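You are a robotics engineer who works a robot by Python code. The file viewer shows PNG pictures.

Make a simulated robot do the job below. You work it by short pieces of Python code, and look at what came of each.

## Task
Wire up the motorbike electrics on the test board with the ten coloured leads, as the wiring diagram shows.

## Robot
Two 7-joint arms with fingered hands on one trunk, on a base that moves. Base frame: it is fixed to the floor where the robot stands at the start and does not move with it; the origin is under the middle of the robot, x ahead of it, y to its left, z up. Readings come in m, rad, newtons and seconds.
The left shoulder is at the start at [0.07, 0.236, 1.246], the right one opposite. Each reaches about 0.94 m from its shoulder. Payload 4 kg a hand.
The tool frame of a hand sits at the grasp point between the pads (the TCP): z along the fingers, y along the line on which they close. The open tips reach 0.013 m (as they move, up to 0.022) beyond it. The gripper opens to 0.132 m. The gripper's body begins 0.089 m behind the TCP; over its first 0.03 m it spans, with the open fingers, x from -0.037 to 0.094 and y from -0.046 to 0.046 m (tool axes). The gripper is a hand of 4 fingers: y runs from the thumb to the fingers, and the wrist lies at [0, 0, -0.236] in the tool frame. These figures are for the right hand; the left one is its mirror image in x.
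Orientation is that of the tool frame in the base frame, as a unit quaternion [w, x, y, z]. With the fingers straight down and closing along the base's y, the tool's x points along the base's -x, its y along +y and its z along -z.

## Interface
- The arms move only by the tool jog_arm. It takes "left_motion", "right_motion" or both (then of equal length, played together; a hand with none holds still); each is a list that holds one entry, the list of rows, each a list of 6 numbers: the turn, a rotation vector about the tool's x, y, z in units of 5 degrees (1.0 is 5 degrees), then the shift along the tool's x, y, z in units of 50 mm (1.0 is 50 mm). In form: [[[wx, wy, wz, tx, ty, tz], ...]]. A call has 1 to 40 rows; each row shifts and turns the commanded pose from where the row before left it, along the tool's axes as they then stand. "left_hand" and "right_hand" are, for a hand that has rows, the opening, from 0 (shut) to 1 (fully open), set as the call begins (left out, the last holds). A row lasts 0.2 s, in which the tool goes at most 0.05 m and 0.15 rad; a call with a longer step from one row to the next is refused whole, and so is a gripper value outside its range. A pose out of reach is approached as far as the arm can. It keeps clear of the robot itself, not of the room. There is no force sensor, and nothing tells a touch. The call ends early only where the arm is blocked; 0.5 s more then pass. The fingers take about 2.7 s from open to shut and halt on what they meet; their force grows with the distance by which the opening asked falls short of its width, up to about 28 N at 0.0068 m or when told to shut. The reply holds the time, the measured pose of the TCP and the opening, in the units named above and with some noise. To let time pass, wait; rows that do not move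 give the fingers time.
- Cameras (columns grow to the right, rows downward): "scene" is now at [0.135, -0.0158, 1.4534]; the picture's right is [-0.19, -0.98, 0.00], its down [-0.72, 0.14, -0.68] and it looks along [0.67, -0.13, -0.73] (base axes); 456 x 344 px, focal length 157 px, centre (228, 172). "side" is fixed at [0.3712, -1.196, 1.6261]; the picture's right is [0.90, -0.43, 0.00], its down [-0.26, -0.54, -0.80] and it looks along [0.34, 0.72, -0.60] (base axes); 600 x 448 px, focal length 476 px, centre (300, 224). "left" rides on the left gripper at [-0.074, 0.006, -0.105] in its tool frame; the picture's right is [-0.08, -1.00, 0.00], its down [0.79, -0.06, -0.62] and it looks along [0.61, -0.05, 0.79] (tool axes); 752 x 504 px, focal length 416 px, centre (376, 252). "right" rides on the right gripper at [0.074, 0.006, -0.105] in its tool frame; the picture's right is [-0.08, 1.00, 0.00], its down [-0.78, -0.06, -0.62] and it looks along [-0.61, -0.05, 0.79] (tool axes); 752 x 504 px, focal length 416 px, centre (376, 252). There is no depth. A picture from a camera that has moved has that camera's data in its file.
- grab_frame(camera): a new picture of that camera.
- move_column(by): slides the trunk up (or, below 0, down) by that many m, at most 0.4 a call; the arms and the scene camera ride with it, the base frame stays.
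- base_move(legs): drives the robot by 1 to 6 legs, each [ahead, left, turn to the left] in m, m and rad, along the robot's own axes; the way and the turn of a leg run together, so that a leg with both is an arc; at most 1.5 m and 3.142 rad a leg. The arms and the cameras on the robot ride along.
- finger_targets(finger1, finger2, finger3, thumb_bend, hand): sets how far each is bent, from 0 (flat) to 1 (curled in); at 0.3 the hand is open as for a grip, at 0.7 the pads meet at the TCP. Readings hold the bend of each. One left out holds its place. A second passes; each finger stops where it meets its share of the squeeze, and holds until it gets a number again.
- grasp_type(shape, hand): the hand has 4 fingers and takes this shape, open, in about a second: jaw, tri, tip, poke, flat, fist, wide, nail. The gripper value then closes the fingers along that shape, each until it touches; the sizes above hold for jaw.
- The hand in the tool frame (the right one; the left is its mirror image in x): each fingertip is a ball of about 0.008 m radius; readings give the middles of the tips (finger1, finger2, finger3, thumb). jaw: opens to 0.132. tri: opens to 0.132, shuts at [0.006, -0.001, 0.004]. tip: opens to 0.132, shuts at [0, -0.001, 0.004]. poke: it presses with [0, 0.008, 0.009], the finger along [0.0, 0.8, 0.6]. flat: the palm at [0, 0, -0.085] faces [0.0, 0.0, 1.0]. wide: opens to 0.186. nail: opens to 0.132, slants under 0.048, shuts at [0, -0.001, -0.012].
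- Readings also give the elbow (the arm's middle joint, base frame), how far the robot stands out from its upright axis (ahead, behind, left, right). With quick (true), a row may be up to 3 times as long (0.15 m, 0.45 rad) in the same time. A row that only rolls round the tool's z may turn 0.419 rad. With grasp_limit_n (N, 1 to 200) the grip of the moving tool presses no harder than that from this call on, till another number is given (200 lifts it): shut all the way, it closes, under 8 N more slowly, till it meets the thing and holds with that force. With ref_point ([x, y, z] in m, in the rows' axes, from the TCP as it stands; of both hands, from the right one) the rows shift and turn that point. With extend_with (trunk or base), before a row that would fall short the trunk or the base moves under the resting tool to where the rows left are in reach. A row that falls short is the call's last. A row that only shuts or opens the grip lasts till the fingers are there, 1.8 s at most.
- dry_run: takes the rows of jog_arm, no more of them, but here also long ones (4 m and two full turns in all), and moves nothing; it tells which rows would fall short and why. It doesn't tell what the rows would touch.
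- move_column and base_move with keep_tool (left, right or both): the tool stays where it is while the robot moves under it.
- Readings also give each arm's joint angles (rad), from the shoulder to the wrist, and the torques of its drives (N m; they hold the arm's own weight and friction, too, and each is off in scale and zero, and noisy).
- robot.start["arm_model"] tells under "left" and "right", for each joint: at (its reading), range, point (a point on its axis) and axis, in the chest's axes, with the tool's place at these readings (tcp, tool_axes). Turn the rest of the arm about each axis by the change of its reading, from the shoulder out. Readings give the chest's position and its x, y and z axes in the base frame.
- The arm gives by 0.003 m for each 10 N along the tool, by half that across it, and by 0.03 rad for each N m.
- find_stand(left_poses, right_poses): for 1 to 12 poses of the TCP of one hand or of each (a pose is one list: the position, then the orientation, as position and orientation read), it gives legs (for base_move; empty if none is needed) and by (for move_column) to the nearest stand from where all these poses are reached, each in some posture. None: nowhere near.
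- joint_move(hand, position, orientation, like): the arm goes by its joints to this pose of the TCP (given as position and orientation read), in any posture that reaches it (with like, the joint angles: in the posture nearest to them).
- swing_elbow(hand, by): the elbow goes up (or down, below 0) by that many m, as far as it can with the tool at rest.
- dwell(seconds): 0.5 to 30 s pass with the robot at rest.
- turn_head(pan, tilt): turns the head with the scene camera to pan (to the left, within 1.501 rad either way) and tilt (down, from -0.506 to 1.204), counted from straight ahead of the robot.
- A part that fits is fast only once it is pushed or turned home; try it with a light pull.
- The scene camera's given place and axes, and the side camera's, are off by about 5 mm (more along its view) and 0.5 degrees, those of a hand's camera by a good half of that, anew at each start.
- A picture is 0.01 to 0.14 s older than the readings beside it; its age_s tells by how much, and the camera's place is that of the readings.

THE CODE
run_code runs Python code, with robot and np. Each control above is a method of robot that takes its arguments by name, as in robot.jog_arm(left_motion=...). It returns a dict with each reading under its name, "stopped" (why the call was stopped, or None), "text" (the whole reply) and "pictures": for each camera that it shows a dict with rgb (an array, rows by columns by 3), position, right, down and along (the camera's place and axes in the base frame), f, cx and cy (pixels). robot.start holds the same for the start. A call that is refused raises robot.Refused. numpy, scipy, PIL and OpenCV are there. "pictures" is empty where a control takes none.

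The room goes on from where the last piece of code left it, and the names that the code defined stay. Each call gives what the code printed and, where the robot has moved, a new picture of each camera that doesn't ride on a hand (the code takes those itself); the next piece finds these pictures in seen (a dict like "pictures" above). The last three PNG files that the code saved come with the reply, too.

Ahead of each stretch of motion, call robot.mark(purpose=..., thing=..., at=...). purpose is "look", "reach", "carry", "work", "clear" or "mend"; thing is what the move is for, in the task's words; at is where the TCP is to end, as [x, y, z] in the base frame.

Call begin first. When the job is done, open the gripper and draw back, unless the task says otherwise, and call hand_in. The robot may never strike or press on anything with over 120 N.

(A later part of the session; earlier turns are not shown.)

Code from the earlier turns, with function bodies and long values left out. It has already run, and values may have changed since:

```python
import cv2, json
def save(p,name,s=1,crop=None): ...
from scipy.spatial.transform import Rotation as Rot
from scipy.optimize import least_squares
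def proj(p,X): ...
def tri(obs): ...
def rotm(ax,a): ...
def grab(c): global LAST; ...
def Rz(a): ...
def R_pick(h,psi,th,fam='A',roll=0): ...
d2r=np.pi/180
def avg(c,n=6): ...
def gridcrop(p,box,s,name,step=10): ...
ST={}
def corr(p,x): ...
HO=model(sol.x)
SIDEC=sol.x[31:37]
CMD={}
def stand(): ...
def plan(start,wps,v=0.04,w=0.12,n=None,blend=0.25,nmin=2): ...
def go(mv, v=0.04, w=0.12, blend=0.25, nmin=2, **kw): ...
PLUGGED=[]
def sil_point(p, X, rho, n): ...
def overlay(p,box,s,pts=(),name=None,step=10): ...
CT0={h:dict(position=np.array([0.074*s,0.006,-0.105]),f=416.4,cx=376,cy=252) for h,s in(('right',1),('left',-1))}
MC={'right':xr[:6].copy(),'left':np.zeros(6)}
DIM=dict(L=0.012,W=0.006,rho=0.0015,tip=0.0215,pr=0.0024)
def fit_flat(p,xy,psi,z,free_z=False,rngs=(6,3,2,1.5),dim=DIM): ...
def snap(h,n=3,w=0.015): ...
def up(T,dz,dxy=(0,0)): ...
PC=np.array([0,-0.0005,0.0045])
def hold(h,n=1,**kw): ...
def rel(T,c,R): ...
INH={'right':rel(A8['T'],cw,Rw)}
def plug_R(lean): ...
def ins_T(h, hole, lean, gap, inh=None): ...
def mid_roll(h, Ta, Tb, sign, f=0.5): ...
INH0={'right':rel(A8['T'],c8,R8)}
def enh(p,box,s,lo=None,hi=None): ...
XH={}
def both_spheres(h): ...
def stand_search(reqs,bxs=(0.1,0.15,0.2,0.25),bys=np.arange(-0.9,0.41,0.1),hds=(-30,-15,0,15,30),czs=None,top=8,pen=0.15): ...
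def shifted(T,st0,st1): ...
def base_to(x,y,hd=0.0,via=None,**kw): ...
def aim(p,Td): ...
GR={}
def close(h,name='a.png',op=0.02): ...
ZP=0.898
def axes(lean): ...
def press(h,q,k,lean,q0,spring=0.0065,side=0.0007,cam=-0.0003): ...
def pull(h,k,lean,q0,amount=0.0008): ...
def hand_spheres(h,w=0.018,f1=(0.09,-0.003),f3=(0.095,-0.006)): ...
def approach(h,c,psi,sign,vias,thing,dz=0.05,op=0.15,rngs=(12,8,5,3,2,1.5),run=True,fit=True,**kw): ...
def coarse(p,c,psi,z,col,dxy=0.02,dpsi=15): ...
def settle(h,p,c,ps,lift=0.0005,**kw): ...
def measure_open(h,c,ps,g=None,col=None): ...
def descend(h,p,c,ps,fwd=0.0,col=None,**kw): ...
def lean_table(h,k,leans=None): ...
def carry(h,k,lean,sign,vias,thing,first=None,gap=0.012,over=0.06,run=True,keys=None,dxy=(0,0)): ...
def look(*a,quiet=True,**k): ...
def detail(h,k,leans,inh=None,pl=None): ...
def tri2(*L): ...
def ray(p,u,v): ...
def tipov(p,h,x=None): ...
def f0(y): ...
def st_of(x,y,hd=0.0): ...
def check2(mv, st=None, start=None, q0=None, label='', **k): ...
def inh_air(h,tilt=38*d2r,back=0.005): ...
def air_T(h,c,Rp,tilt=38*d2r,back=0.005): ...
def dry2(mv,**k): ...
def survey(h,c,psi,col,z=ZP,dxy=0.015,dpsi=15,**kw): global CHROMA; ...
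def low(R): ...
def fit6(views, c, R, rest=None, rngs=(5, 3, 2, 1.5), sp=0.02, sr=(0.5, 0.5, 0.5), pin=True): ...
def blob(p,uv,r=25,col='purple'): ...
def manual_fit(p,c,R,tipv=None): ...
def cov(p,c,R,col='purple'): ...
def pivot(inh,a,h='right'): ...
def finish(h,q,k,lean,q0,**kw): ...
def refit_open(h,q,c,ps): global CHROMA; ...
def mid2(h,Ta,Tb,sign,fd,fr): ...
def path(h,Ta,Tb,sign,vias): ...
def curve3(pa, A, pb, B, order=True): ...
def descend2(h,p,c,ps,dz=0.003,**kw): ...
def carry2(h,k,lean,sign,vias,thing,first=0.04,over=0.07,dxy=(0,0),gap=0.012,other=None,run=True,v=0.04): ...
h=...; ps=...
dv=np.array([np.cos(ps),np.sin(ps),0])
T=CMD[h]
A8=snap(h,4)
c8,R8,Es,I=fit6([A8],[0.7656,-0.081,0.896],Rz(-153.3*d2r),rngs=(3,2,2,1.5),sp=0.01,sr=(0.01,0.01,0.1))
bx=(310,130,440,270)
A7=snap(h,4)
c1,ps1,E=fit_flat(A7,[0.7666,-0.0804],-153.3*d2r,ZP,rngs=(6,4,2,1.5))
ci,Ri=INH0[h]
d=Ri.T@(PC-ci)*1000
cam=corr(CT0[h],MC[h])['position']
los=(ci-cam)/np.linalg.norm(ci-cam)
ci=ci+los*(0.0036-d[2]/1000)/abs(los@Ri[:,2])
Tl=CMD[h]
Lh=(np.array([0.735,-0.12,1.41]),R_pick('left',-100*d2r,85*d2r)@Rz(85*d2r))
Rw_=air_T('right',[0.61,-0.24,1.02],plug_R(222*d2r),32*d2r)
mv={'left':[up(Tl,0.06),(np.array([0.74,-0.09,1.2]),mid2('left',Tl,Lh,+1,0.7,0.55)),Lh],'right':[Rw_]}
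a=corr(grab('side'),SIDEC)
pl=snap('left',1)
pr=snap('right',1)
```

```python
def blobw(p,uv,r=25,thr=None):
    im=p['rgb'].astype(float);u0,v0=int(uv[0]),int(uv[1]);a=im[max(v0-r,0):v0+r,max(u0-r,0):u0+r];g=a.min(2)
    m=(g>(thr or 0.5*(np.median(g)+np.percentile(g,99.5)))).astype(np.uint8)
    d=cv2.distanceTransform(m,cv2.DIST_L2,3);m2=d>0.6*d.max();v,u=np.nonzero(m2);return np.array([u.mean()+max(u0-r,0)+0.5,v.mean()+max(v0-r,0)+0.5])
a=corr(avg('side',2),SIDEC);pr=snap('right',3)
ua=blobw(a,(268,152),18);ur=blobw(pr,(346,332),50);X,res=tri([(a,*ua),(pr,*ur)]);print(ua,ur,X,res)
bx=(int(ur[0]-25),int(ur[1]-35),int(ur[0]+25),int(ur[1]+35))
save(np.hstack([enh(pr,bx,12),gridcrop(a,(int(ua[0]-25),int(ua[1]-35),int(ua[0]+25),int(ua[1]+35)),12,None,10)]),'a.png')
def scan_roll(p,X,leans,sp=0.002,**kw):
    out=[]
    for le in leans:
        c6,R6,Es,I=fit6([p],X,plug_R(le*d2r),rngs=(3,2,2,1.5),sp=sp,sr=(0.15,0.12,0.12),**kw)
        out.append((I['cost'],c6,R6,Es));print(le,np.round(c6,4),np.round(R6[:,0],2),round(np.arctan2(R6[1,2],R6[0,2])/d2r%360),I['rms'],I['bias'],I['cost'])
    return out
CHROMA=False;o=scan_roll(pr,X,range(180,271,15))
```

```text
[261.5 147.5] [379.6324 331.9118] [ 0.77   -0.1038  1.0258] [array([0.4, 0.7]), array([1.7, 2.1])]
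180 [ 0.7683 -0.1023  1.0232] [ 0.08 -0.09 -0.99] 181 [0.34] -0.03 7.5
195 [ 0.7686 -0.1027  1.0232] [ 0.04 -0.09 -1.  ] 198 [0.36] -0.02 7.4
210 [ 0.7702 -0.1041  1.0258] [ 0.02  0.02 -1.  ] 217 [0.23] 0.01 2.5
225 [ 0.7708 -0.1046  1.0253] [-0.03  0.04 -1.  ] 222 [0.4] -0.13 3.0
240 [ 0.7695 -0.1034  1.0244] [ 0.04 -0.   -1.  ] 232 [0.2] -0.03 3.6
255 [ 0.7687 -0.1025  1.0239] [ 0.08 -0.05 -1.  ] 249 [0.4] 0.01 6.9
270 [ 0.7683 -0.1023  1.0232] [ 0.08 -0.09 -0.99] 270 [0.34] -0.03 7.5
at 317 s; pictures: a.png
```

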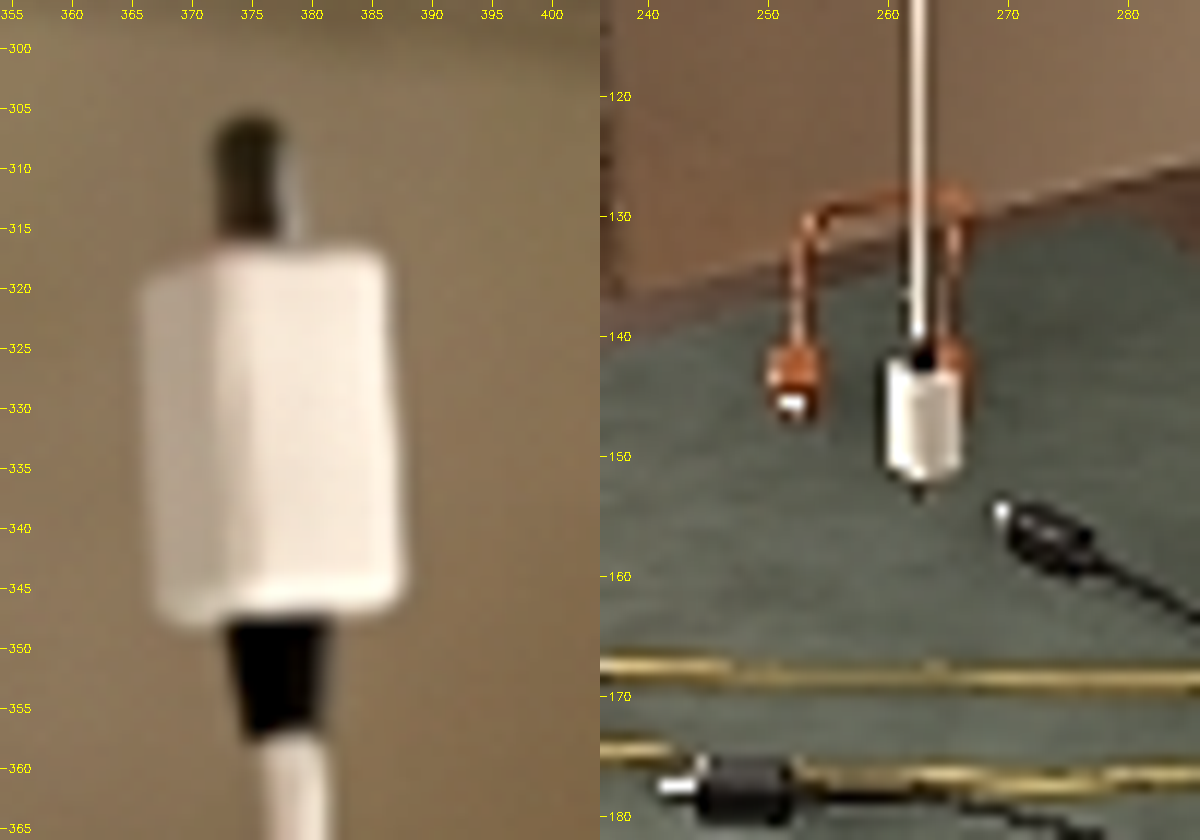

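```python
h='right';TILT=32*d2r
def locate_air(h,X,Rp,col,name='a.png',r=45,sp=0.003):
    p=snap(h,3);uv=(blobw(p,proj(p,X),r) if col=='white' else blob(p,proj(p,X),r,col));o_,d_=ray(p,*uv);X1=o_+d_*((X-o_)@d_)
    c6,R6,Es,I=fit6([p],X1,Rp,rngs=(6,4,2,2,1.5),sp=sp,sr=(0.15,0.1,0.1));print('  at',np.round(c6,4),'axis',np.round(R6[:,0],3),'face',round(np.arctan2(R6[1,2],R6[0,2])/d2r%360,1),I)
    uv=proj(p,c6);bx=(int(uv[0]-50),int(uv[1]-70),int(uv[0]+50),int(uv[1]+60))
    save(np.hstack([overlay(p,bx,7,[(Es[0]['e'],(255,0,0)),(Es[0]['uv'],(0,255,255))]),enh(p,bx,7)]),name);return p,c6,R6
X=np.array([0.7665,-0.102,1.023]);Rp=plug_R(196*d2r);Rc=air_T(h,X,Rp,TILT,0.006);Rq=(Rc[0]+0.035*Rp[:,2]+[0,0,0.02],Rc[1])
mv={h:[Rq]};check2(mv)
if dry2({h:[Rq,Rc]}):
    robot.mark(purpose='reach',thing='white lead, hanging plug for the headlamp',at=[float(x) for x in Rc[0]])
    go(mv,w=0.14,v=0.035);V1,c6,R6=locate_air(h,X,Rp,'white')
    a=corr(avg('side',2),SIDEC);ua=blobw(a,(262,147),12);print(tri([(a,*ua),(V1,*proj(V1,c6))]));save(V1['rgb'],'b.png')
```

```text
right 7 rows err 0.0000 margin 0.35 room 0.128 mat @1 end 0.141 mat q [ 1.45 -0.   -1.6   1.59 -1.06 -0.42  0.49]
   arm-arm 0.111 @6 end 0.111
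8 rows: every row is in reach
right 7 rows; err mm [-0.   3.7  0.5] deg [-0.25  0.19  0.21] q [1.267, -0.023, -1.374, 1.569, -1.234, -0.576, 0.368]
  at [ 0.7703 -0.1024  1.0261] axis [ 0.244  0.046 -0.969] face 198.9 {'rms': array([0.35]), 'bias': np.float64(0.04), 'sd': array([2. , 0.4, 0.9, 1. , 2.6, 0.4]), 'cost': np.float64(14.5)}
(array([ 0.7702, -0.1021,  1.0271]), [array([-0.1,  0.3]), array([0.6, 2. ])])
at 323 s; pictures: scene, side, a.png, b.png
```

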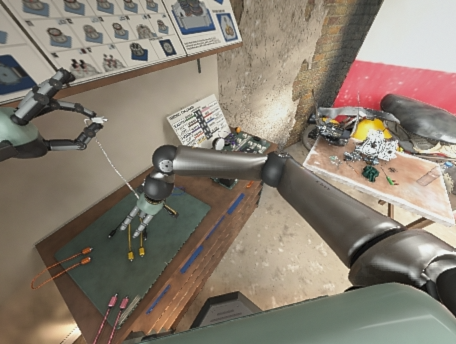

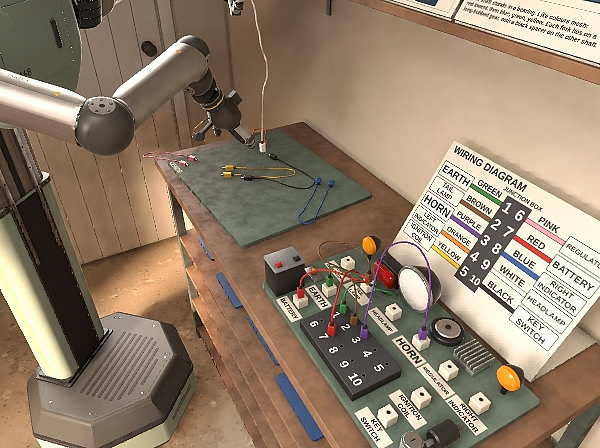

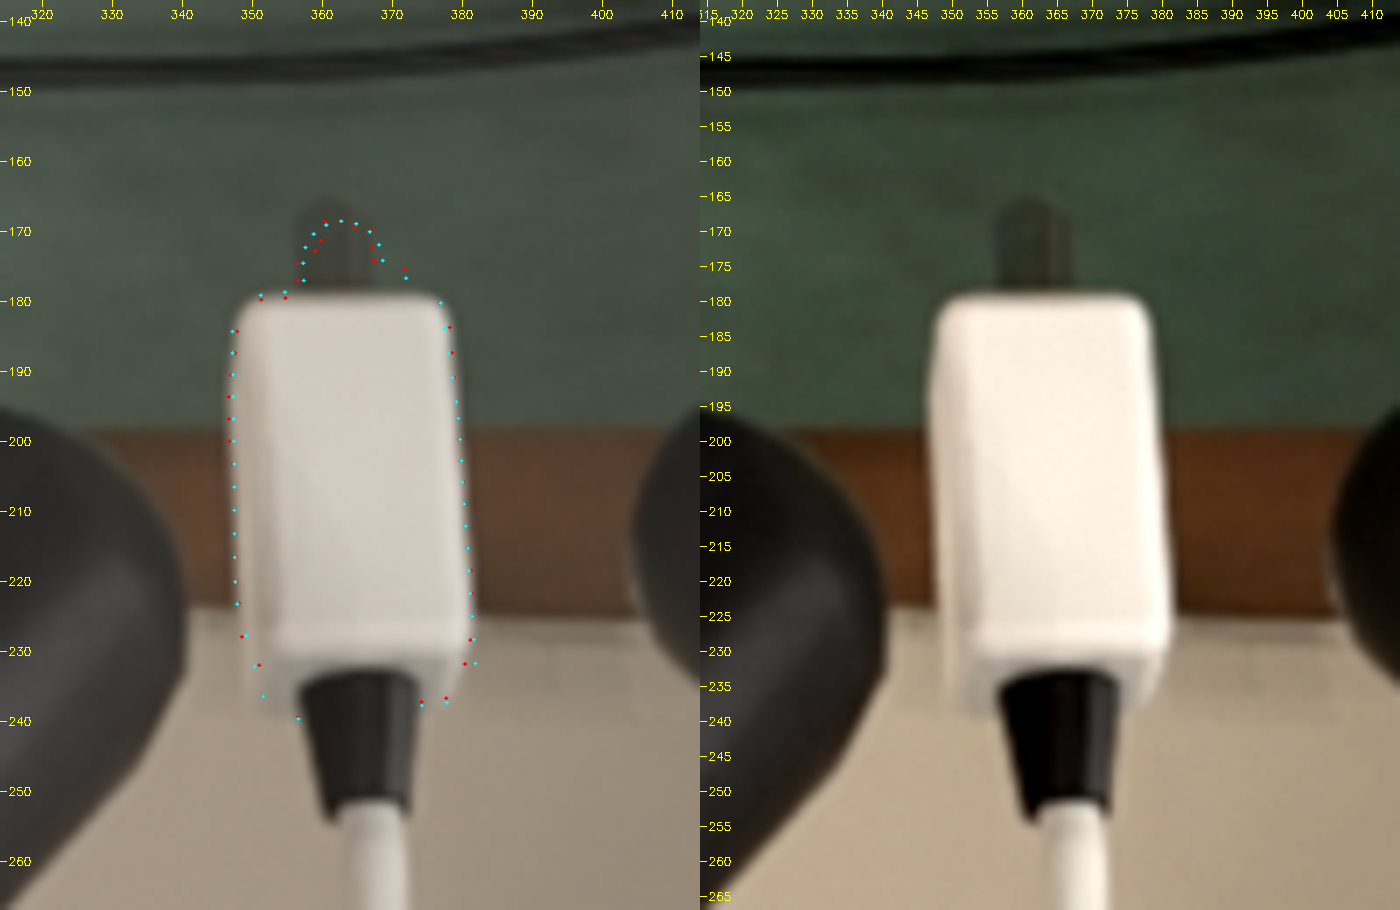

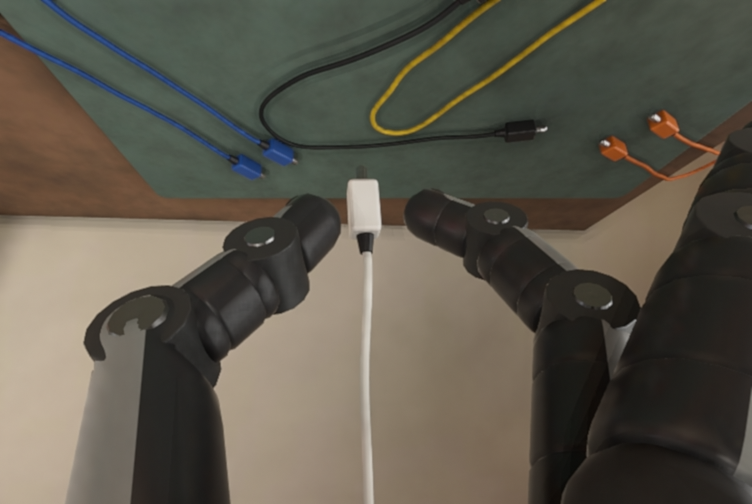

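```python
def fit_air(views,X,Rp,name='a.png',**kw):
    kw.setdefault('rngs',(3,2,2,1.5));kw.setdefault('sp',0.003);kw.setdefault('sr',(0.1,0.04,0.06))
    c6,R6,Es,I=fit6(views,X,Rp,**kw);print('  at',np.round(c6,4),'axis',np.round(R6[:,0],3),'face',round(np.arctan2(R6[1,2],R6[0,2])/d2r%360,1),I);ims=[]
    for p,E in zip(views,Es):
        uv=proj(p,c6);bx=(int(uv[0]-45),int(uv[1]-70),int(uv[0]+45),int(uv[1]+60));ims.append(overlay(p,bx,7,[(E['e'],(255,0,0)),(E['uv'],(0,255,255))]))
    if name:save(np.hstack(ims),name)
    return c6,R6
V1=snap(h,3);c6,R6=fit_air([V1],[0.7702,-0.1022,1.0260],plug_R(188*d2r))
if abs(R6[2,0])>0.99:
    Rc=air_T(h,c6,R6,TILT,0.0055);T=aim(V1,Rc)
    go({h:[(T[0]+0.012*R6[:,2]+[0,0,0.007],T[1]),T]},v=0.014)
    V2=snap(h,3);c7,R7=fit_air([V1,V2],c6,R6,rngs=(5,3,2,2,1.5));ci,Ri=rel(V2['T'],c7,R7);print('pinch',Ri.T@(PC-ci)*1000)
    c8,R8=fit_air([V2],c7,R7,name=None);ci,Ri=rel(V2['T'],c8,R8);print('pinch',Ri.T@(PC-ci)*1000)
    a=corr(avg('side',2),SIDEC);gridcrop(a,(235,120,285,170),14,'b.png',10)
```

```text
at [ 0.7705 -0.1018  1.0266] axis [ 0.001 -0.034 -0.999] face 194.0 {'rms': array([0.2]), 'bias': np.float64(-0.02), 'sd': array([2.7, 0.5, 1.3, 1.5, 2.2, 0.6]), 'cost': np.float64(4.0)}
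right 5 rows; err mm [0.9 2.3 0.1] deg [-0.13  0.21  0.32] q [1.269, -0.12, -1.415, 1.382, -1.148, -0.595, 0.291]
  at [ 0.7749 -0.1029  1.0244] axis [ 0.036 -0.03  -0.999] face 187.7 {'rms': array([0.33, 0.21]), 'bias': np.float64(-0.22), 'sd': array([1.2, 0.3, 0.7, 0.8, 1.3, 0.3]), 'cost': np.float64(11.6)}
pinch [-7.4827 -0.1971  3.3032]
  at [ 0.7762 -0.1032  1.0238] axis [ 0.031 -0.027 -0.999] face 182.3 {'rms': array([0.32]), 'bias': np.float64(-0.07), 'sd': array([2.1, 0.3, 1.3, 1.1, 2.1, 0.5]), 'cost': np.float64(4.4)}
pinch [-8.1305 -0.2612  4.5854]
at 329 s; pictures: scene, side, a.png, b.png
```

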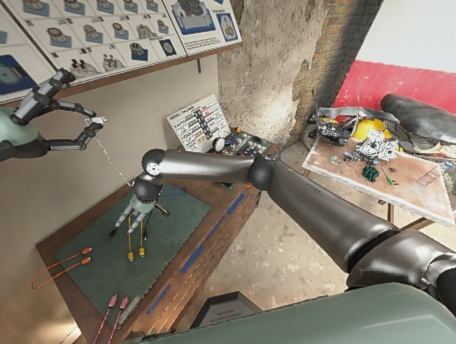

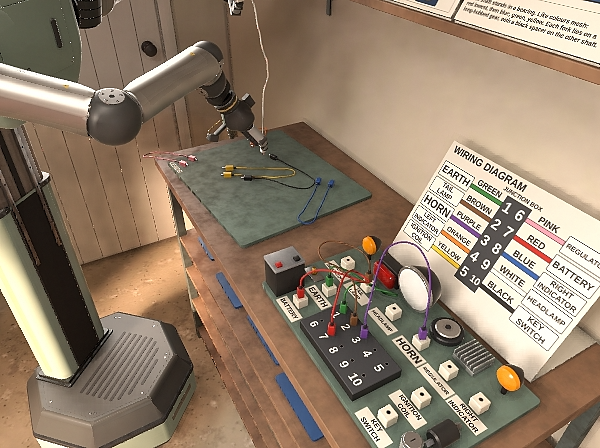

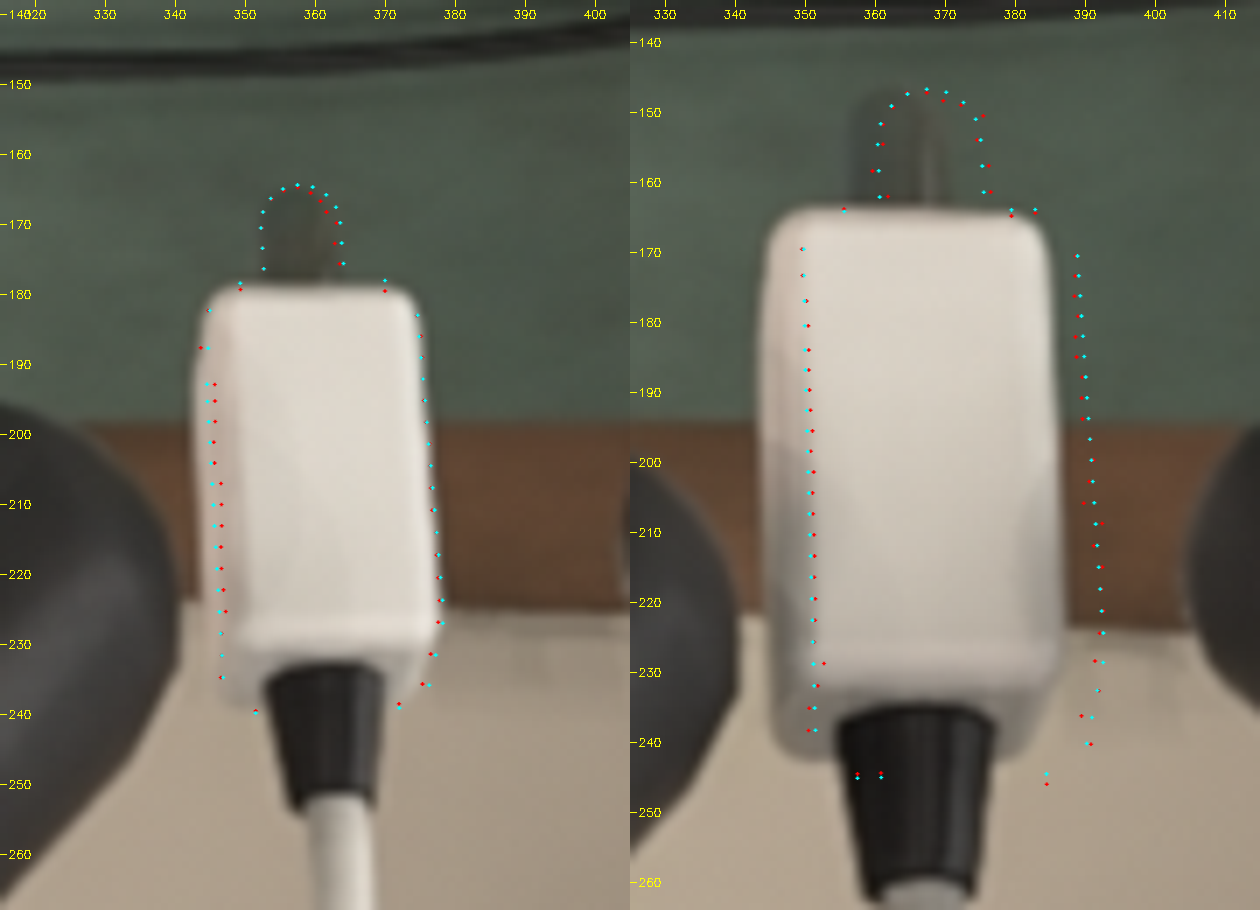

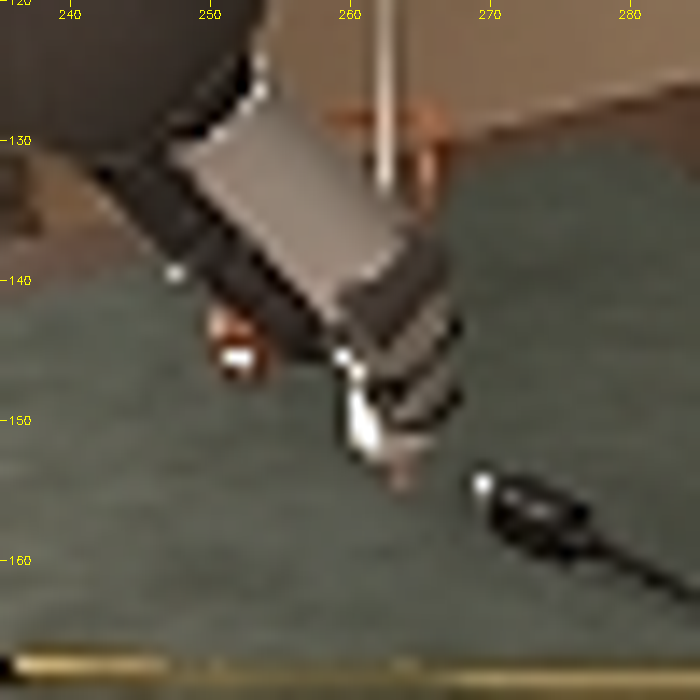

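```python
def sil_fit(obs,c,R,sp=0.01,sr=(0.3,0.1,0.1),sig=0.4):
    # obs: (picture, part, (u,v), angle of the outward normal in the picture [deg, 0 right, 90 up]); part: f(ront), r(ear), p(in)
    rho=DIM['rho'];K_={k:np.array([[s*(DIM['L']-rho),a*(DIM['W']-rho),b*(DIM['W']-rho)] for a in(-1,1) for b in(-1,1)]) for k,s in(('f',1),('r',-1))};K_['p']=np.array([[DIM['tip']-DIM['pr'],0,0]])
    c=np.array(c,float);mk=lambda y:(c+y[:3],R@Rot.from_rotvec(y[3:6]).as_matrix())
    def f(y):
        cc,RR=mk(y);r=[]
        for p,k,uv,an in obs:
            n=np.array([np.cos(an*d2r),-np.sin(an*d2r)]);P_=K_[k]@RR.T+cc
            s=sil_point(p,P_,np.full(len(P_),DIM['pr'] if k=='p' else rho),np.tile(n,(len(P_),1)));r.append(((s@n).max()-np.array(uv)@n)/sig)
        return np.r_[r,y[:3]/sp,y[3:]/np.array(sr)]
    s=least_squares(f,np.zeros(6),x_scale=[1e-3]*3+[0.05]*3);cc,RR=mk(s.x)
    print('  at',np.round(cc,4),'axis',np.round(RR[:,0],3),'face',round(np.arctan2(RR[1,2],RR[0,2])/d2r%360,1),'res',np.round(s.fun[:-6]*sig,1),'sd',np.round(np.sqrt(np.diag(np.linalg.inv(s.jac.T@s.jac)))*[1e3,1e3,1e3,57,57,57],1));return cc,RR
ob2=[(V2,'f',(343.2,187),181),(V2,'r',(345,238),181.5),(V2,'f',(385,173),2.5),(V2,'r',(387.3,226),2.5),(V2,'f',(355,163.5),88),(V2,'r',(351,242.7),270),(V2,'p',(362.5,146.5),90),(V2,'p',(356.2,156),180),(V2,'p',(370.5,156),0)]
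c7,R7=sil_fit(ob2,[0.773,-0.104,1.0244],plug_R(185*d2r));ci,Ri=rel(V2['T'],c7,R7);print('pinch',Ri.T@(PC-ci)*1000)
ob1=[(V1,'f',(342.8,195),181),(V1,'r',(344.3,235),181.5),(V1,'f',(374.6,185),4),(V1,'r',(377.8,226),4),(V1,'f',(352,178.8),90),(V1,'r',(349,239),270),(V1,'p',(357.5,164.7),90)]
c7b,R7b=sil_fit(ob1,[0.773,-0.104,1.0244],plug_R(185*d2r))
c7c,R7c=sil_fit(ob1+ob2,[0.773,-0.104,1.0244],plug_R(185*d2r));ci,Ri=rel(V2['T'],c7c,R7c);print('pinch',Ri.T@(PC-ci)*1000)
tw=V2['T'][0]+V2['T'][1]@V2['tips'][3];print('thumb',proj(a,tw),'pin',proj(a,c7+R7[:,0]*0.0205),'per mm depth',proj(a,c7-0.001*R7[:,2])-proj(a,c7))
```

```text
at [ 0.7803 -0.1038  1.0214] axis [-0.017 -0.029 -0.999] face 178.3 res [-0.7  0.5 -0.1  0.3 -0.1 -0.   0.1  0.2 -0.2] sd [1.1 0.2 0.6 1.7 1.3 0.3]
pinch [-10.1716  -0.3193   9.113 ]
  at [ 0.78   -0.1024  1.022 ] axis [-0.019 -0.03  -0.999] face 178.8 res [ 0.1 -0.2  0.1 -0.2  0.1  0.1 -0. ] sd [1.8 0.4 0.9 2.2 1.7 0.5]
  at [ 0.7756 -0.1042  1.0239] axis [ 0.05  -0.029 -0.998] face 183.1 res [ 2.2  1.4 -2.5 -2.   1.2 -0.1  0.4 -1.8 -1.2  0.6  2.   0.3  1.3 -0.2 -0.1  0.5] sd [1.  0.2 0.5 1.1 1.1 0.2]
pinch [-8.0878 -1.2173  3.774 ]
thumb [266.0961 148.1495] pin [265.7847 155.6473] per mm depth [ 0.3447 -0.0643]
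at 329 s; pictures: none, as the robot has not moved
```

```python
V2b=snap(h,2);sh=cv2.phaseCorrelate(V2['rgb'][135:275,335:400].mean(2).astype(np.float32),V2b['rgb'][135:275,335:400].mean(2).astype(np.float32))[0];print('crept px',sh)
cX=np.array([0.7777,-0.1039,1.0227])+sh[0]*0.00033*np.array(V2['right'])
RX=rotm([1,0,0],-0.029)@plug_R(180*d2r);print(RX[:,0])
Rc=air_T(h,cX,RX,TILT,0.0055);T=aim(V2,Rc);go({h:[T]},v=0.004,w=0.09)
V3=snap(h,3);a=corr(avg('side',3),SIDEC)
save(np.hstack([enh(V3,(325,135,425,275),7),gridcrop(a,(245,125,280,174),20,None,5)]),'a.png')
tw=V3['T'][0]+V3['T'][1]@V3['tips'][3];print('thumb',proj(a,tw),'pin',proj(a,cX+RX[:,0]*0.0205))
```

```text
crept px (0.30941015746841316, 0.08925473149579943)
[ 0.     -0.029  -0.9996]
right 4 rows; err mm [ 1.4  2.4 -1.2] deg [-0.15  0.27  0.33] q [1.25, -0.208, -1.412, 1.314, -1.22, -0.749, 0.546]
thumb [267.1149 149.7197] pin [265.0029 155.4091]
at 335 s; pictures: scene, side, a.png
```

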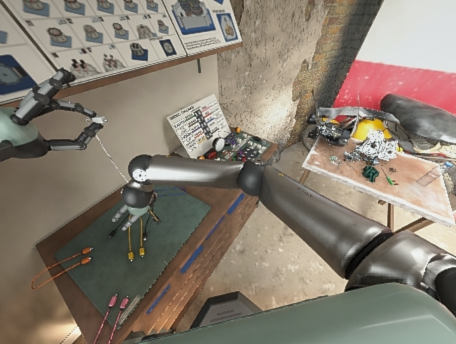

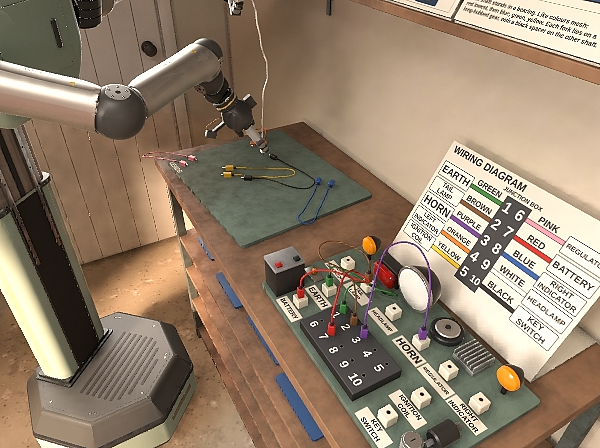

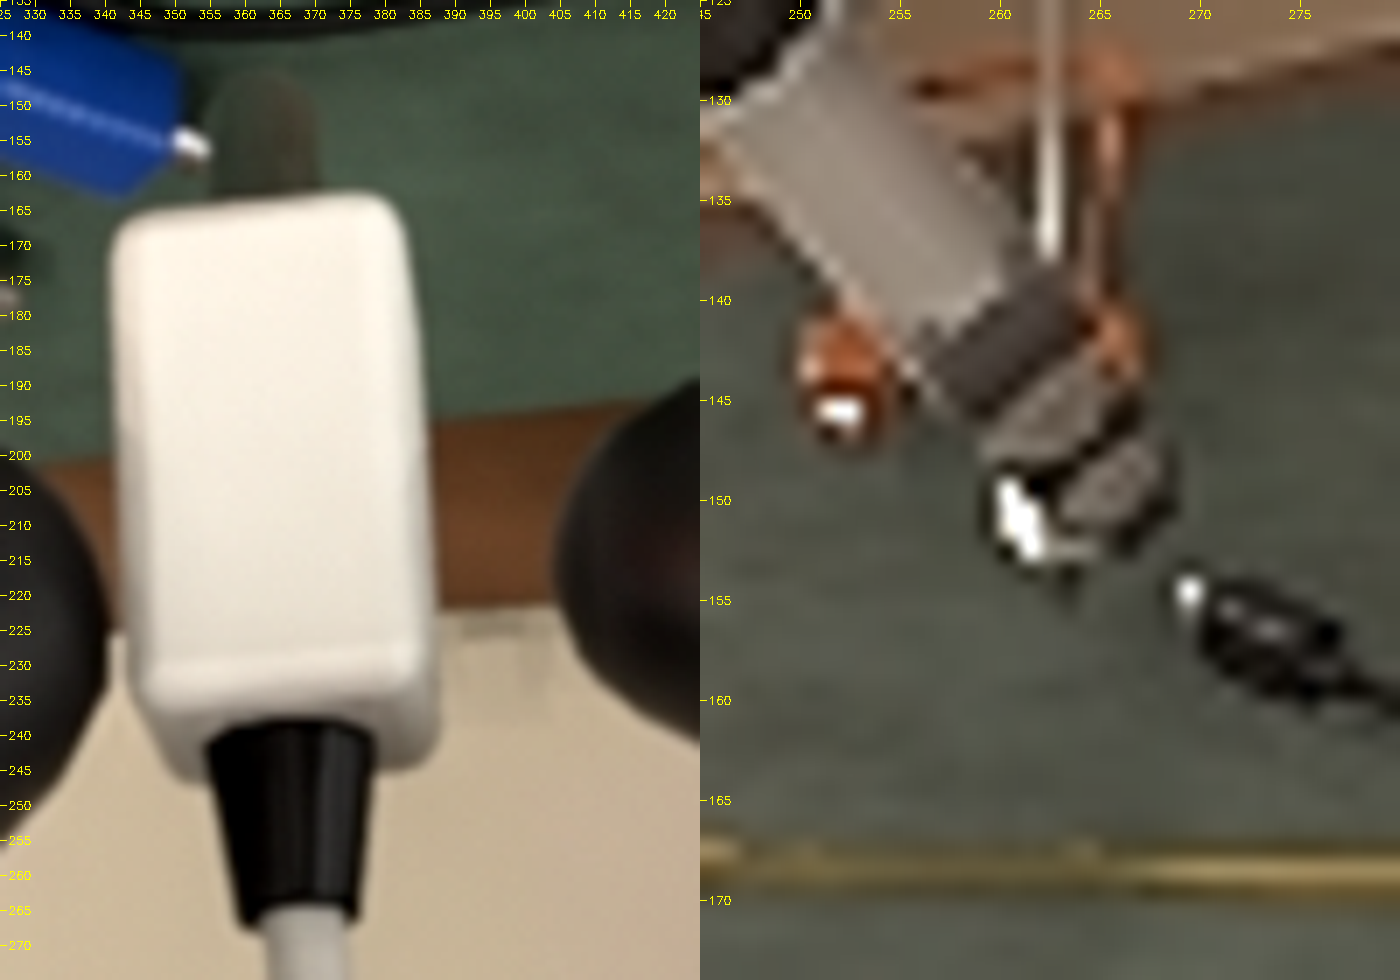

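```python
ob3=[(V3,'f',(340.8,172),182),(V3,'r',(343.2,230),182),(V3,'f',(384.5,185),5),(V3,'r',(388,236),3),(V3,'f',(372,162.4),96),(V3,'r',(352,247),274),(V3,'p',(362,145),90)]
c7,R7=sil_fit(ob3,cX,RX);ci,Ri=rel(V3['T'],c7,R7);print('pinch',Ri.T@(PC-ci)*1000)
hold(h,1,right_hand=0.02);V4=snap(h,3);print(ST['right_opening'],V4['tips'])
save(enh(V4,(315,130,425,275),8),'a.png')
```

```text
at [ 0.7807 -0.1059  1.0202] axis [-0.017 -0.047 -0.999] face 185.5 res [-0.1  0.1 -0.1  0.1 -0.   0.   0. ] sd [1.1 0.1 0.5 1.5 1.3 0.4]
pinch [-6.8253 -2.4297  2.4106]
0.0105 [[ 0.0239  0.0924 -0.004 ]
 [ 0.      0.0114  0.0038]
 [-0.0239  0.093  -0.0036]
 [-0.0004 -0.0119  0.002 ]]
at 340 s; pictures: scene, side, a.png
```

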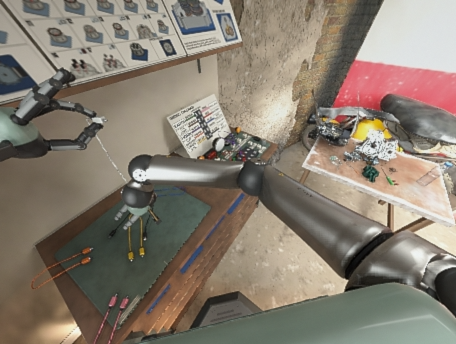

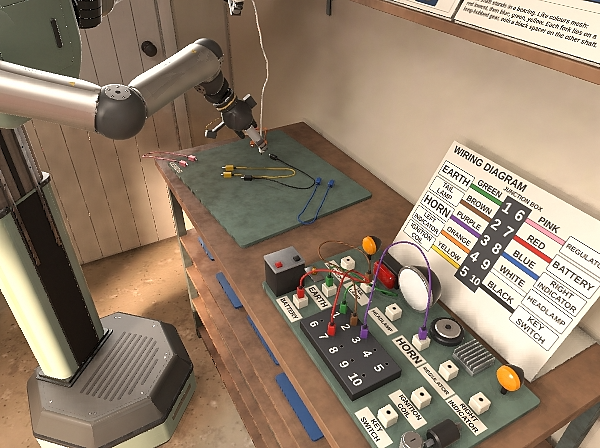

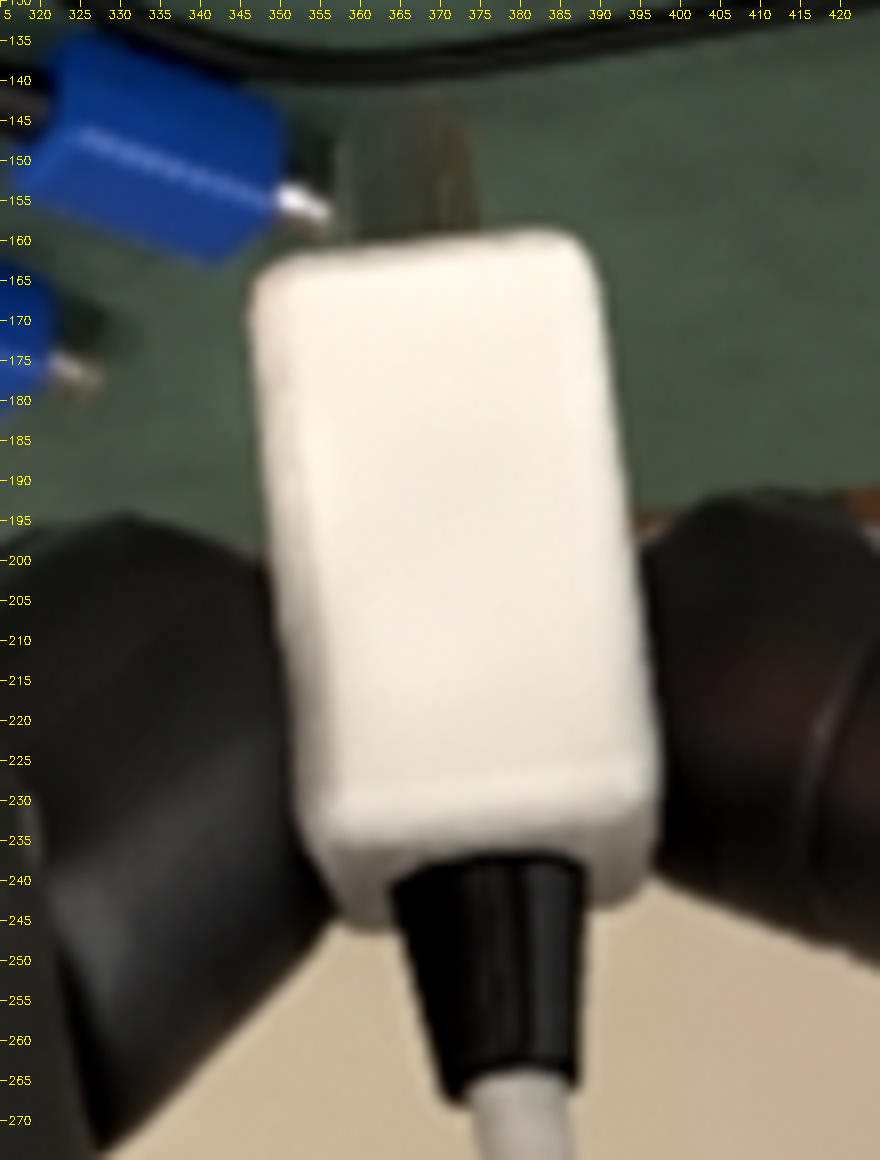

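```python
ob4=[(V4,'f',(346.1,170),184.5),(V4,'r',(351.8,230),185),(V4,'f',(390.5,168),7),(V4,'r',(397.8,225),6),(V4,'f',(380,158.9),95),(V4,'r',(361,246.4),276),(V4,'p',(365.5,140.8),90),(V4,'p',(374.6,155),5)]
c8,R8=sil_fit(ob4,c7,R7);ci,Ri=rel(V4['T'],c8,R8);print('pinch',Ri.T@(PC-ci)*1000,Ri[:,0],np.arctan2(Ri[0,0],Ri[2,0])/d2r)
# the same measure on the red plug that lay flat on the mat
a=corr(avg('side',3),SIDEC);gridcrop(a,(245,125,280,174),20,'a.png',5)
tw=V4['T'][0]+V4['T'][1]@V4['tips'][3];print('thumb',proj(a,tw),'pin',proj(a,c8+R8[:,0]*0.0205),'centre',proj(a,c8))
```

```text
at [ 0.779  -0.1033  1.0207] axis [-0.076 -0.09  -0.993] face 190.5 res [ 0.1 -0.  -0.1  0.   0.  -0.  -0.   0.2] sd [0.8 0.1 0.4 1.4 1.1 0.3]
pinch [-6.3059  0.4743  1.4603] [ 0.5939 -0.059   0.8024] 36.506606445398695
thumb [265.7877 148.025 ] pin [265.0513 156.1684] centre [264.9888 149.121 ]
at 340 s; pictures: a.png
```

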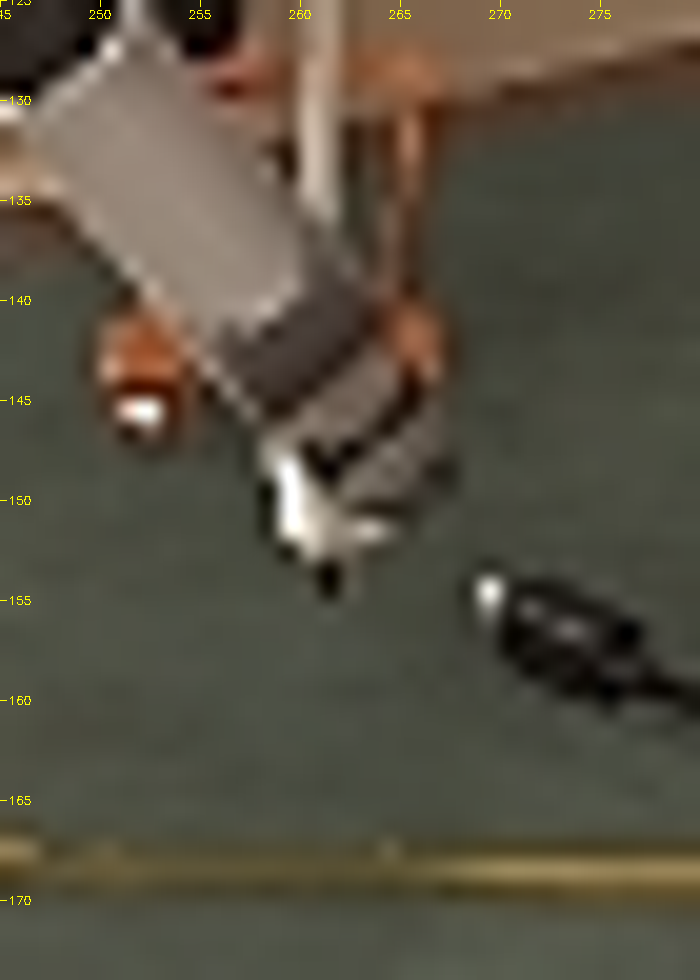

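```python
cam=corr(CT0[h],MC[h])['position'];los=(ci-cam)/np.linalg.norm(ci-cam);ci=ci-0.0027*los;INH0[h]=(ci,Ri);INH[h]=INH0[h];XH[h]=np.zeros(6);print(Ri.T@(PC-ci)*1000)
detail('right','HEAD',[200,206,212,218],INH['right']);detail('left','J9',[140,155,170,185,200],INH['left'],PLUGGED+['HEAD'])
TR=ins_T('right',HO['HEAD'],210*d2r,0.012);TL=ins_T('left',HO['J9'],165*d2r,0.012)
stand_search([('right',TR),('left',TL)],bxs=(0.1,0.15,0.2),bys=np.arange(-0.85,-0.39,0.05),hds=(-15,0),pen=0.05,top=4)
s0=stand();s2=st_of(0.17,-0.65,0)
Rr=shifted((np.array([0.745,-0.735,1.12]),TR[1]),s2,s0);Lr=shifted((np.array([0.66,-0.49,1.12]),TL[1]),s2,s0);print(Rr[0],Lr[0])
Tl=CMD['left'];Tr=CMD['right']
mv={'right':[Rr],'left':[(0.5*(Tl[0]+Lr[0])+[0,0.03,0],mid_roll('left',Tl,Lr,+1,0.5)),Lr]};q1=check2(mv);dry2(mv)
```

```text
[-5.2828  0.9918 -0.9842]
r HEAD 200 (np.float64(0.0078), 'sTAIL') {} later: {}
r HEAD 206 (np.float64(0.0153), 'sTAIL') {'TAIL': 1} later: {}
r HEAD 212 (np.float64(0.022), 'board') {'TAIL': 1} later: {}
r HEAD 218 (np.float64(0.022), 'board') {} later: {}
l J9 140 (np.float64(0.0091), 'jbox') {} later: {'J8': -3}
l J9 155 (np.float64(0.0091), 'jbox') {} later: {'J8': -8}
l J9 170 (np.float64(0.0047), 'jbox') {} later: {'J8': -7, 'J10': 1}
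l J9 185 (np.float64(0.0091), 'jbox') {} later: {'J8': -4, 'J10': -4}
l J9 200 (np.float64(0.0069), 'sKEY') {} later: {'KEY': -6, 'J10': -6}
[ 0.22 -0.65  0.    1.37] [0.58 0.55] [ 0.4  0.2 -0.5  1.7 -0.9 -1.2 -0.4] [ 0.6  0.2 -1.2  1.9 -0.8 -1.5  0.2]
[ 0.17 -0.65  0.    1.37] [0.62 0.62] [ 0.6  0.2 -0.6  1.5 -0.8 -1.1 -0.4] [ 0.6  0.2 -1.2  1.8 -0.7 -1.4  0.1]
[ 0.12 -0.65  0.    1.37] [0.6  0.61] [ 0.7  0.2 -0.6  1.3 -0.8 -1.  -0.4] [ 0.8  0.2 -1.2  1.7 -0.8 -1.2  0.3]
[  0.16  -0.55 -15.     1.37] [0.56 0.53] [ 0.8  0.2 -0.8  1.3 -0.9 -0.8 -0.4] [ 0.6  0.2 -1.3  1.7  0.7 -1.5 -1. ]
[ 0.5972 -0.3899  1.12  ] [ 0.6895 -0.1476  1.12  ]
 right 13 rows err 0.0000 margin 0.23 room 0.127 mat @1 end 0.154 battery q [ 1.78  0.69 -1.81  2.1  -1.02 -0.44  1.02]
 left 13 rows err 0.0040 margin 0.02 room 0.102 shelf @1 end 0.100 shelf q [ 1.38  0.99 -1.34  2.47 -1.37 -0.63  1.06]
   arm-arm 0.070 @0 end 0.075
13 rows: every row is in reach
at 340 s; pictures: scene, side
```

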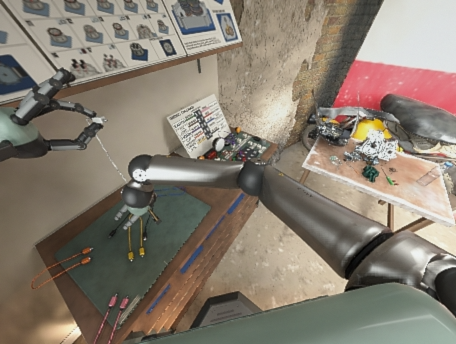

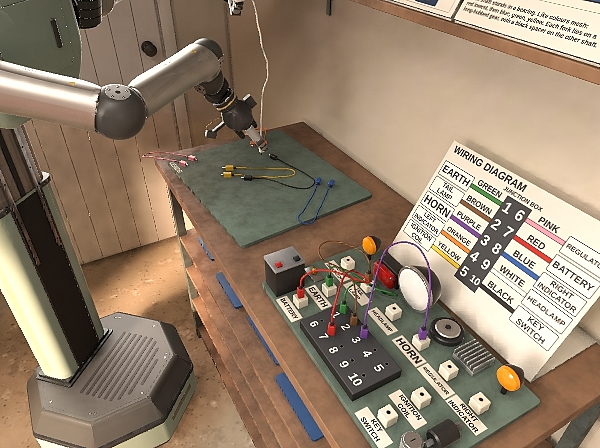

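```python
def span(mv,**k):
    k.setdefault('w',0.14);n=max(len(plan(CMD[h],wp,**k)) for h,wp in mv.items())
    P_={h:(np.array([p for p,R in plan(CMD[h],mv[h],n=n,**k)]) if h in mv else np.tile(CMD[h][0],(n,1))) for h in('left','right')}
    d=np.linalg.norm(P_['left']-P_['right'],axis=1);print('  span now %.3f max %.3f end %.3f'%(np.linalg.norm(CMD['left'][0]-CMD['right'][0]),d.max(),d[-1]));return d.max()
TLh=ins_T('left',HO['J9'],150*d2r,0.012)
Lr=shifted((np.array([0.70,-0.48,1.12]),TLh[1]),s2,s0)
mv={'right':[Rr],'left':[(0.5*(Tl[0]+Lr[0])+[0,0.03,0],mid_roll('left',Tl,Lr,+1,0.5)),Lr]};q1=check2(mv);sp_=span(mv)
if dry2(mv) and sp_<0.395:
    robot.mark(purpose='carry',thing='white lead, to headlamp and hole 9',at=[float(x) for x in TR[0]])
    r=go(mv,w=0.14,v=0.035)
    if not r['stopped']:
        r=base_to(0.17,-0.65,0.0,via=(0.15,-0.25,-15*d2r));print(r['stopped'])
        save(np.vstack([snap('right',1)['rgb'],snap('left',1)['rgb']]),'a.png')
```

```text
right 14 rows err 0.0000 margin 0.23 room 0.126 mat @1 end 0.154 battery q [ 1.79  0.68 -1.83  2.1  -1.01 -0.44  1.02]
 left 14 rows err 0.0000 margin 0.16 room 0.093 shelf @1 end 0.113 shelf q [ 1.3   1.14 -1.28  2.29 -1.05 -0.39  0.43]
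   arm-arm 0.071 @0 end 0.082
  span now 0.381 max 0.368 end 0.259
14 rows: every row is in reach
right 14 rows; err mm [-0.6  2.4  2. ] deg [-0.28  0.19  0.04] q [1.557, 0.688, -1.52, 2.093, -1.225, -0.513, 0.979]
left 14 rows; err mm [1.8 5.2 0.1] deg [-0.1   0.06 -0.19] q [1.304, 1.176, -1.293, 2.307, -1.026, -0.382, 0.414]
base [0.1679, -0.6483, -0.001] t 348.2
None
at 348 s; pictures: scene, side, a.png
```

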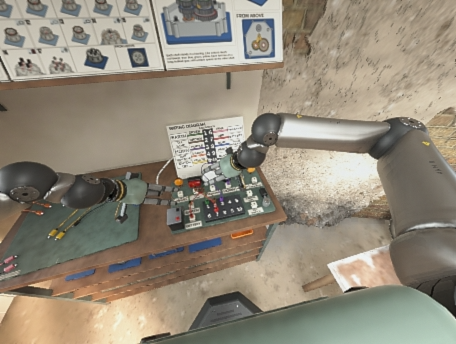

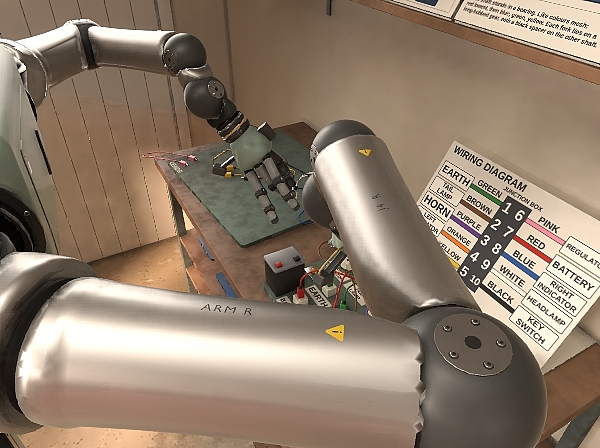

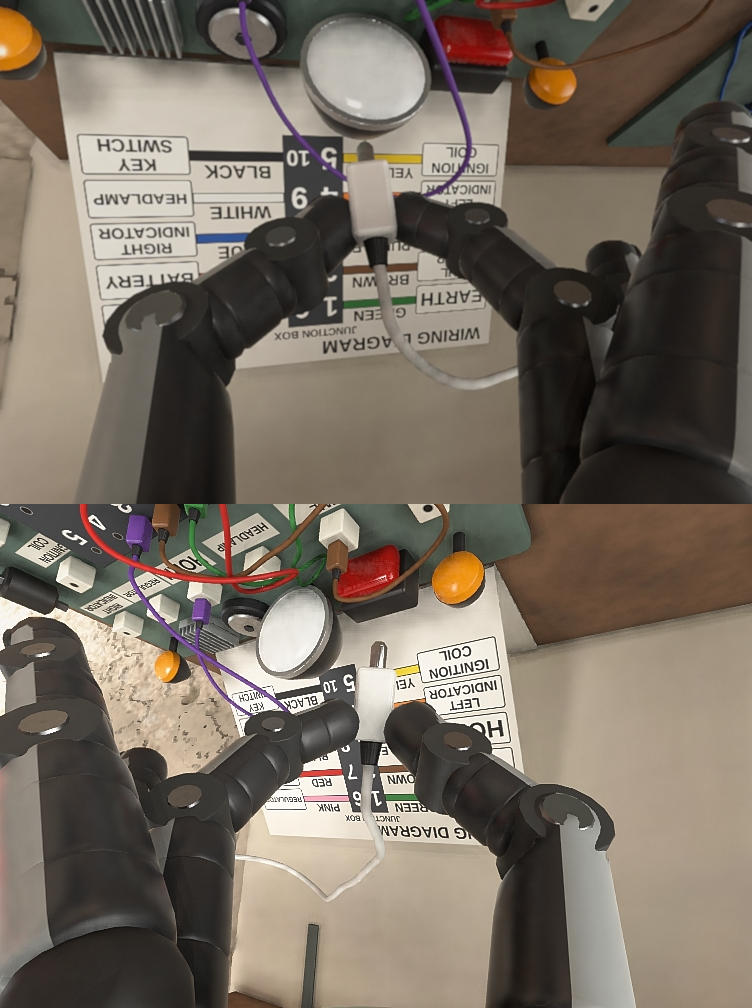

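```python
pr=snap('right',3);pl=snap('left',3)
save(np.vstack([gridcrop(pr,(200,0,520,220),4,None,20),gridcrop(pl,(80,0,400,220),4,None,20)]),'a.png')
```

```text
at 348 s; pictures: a.png
```

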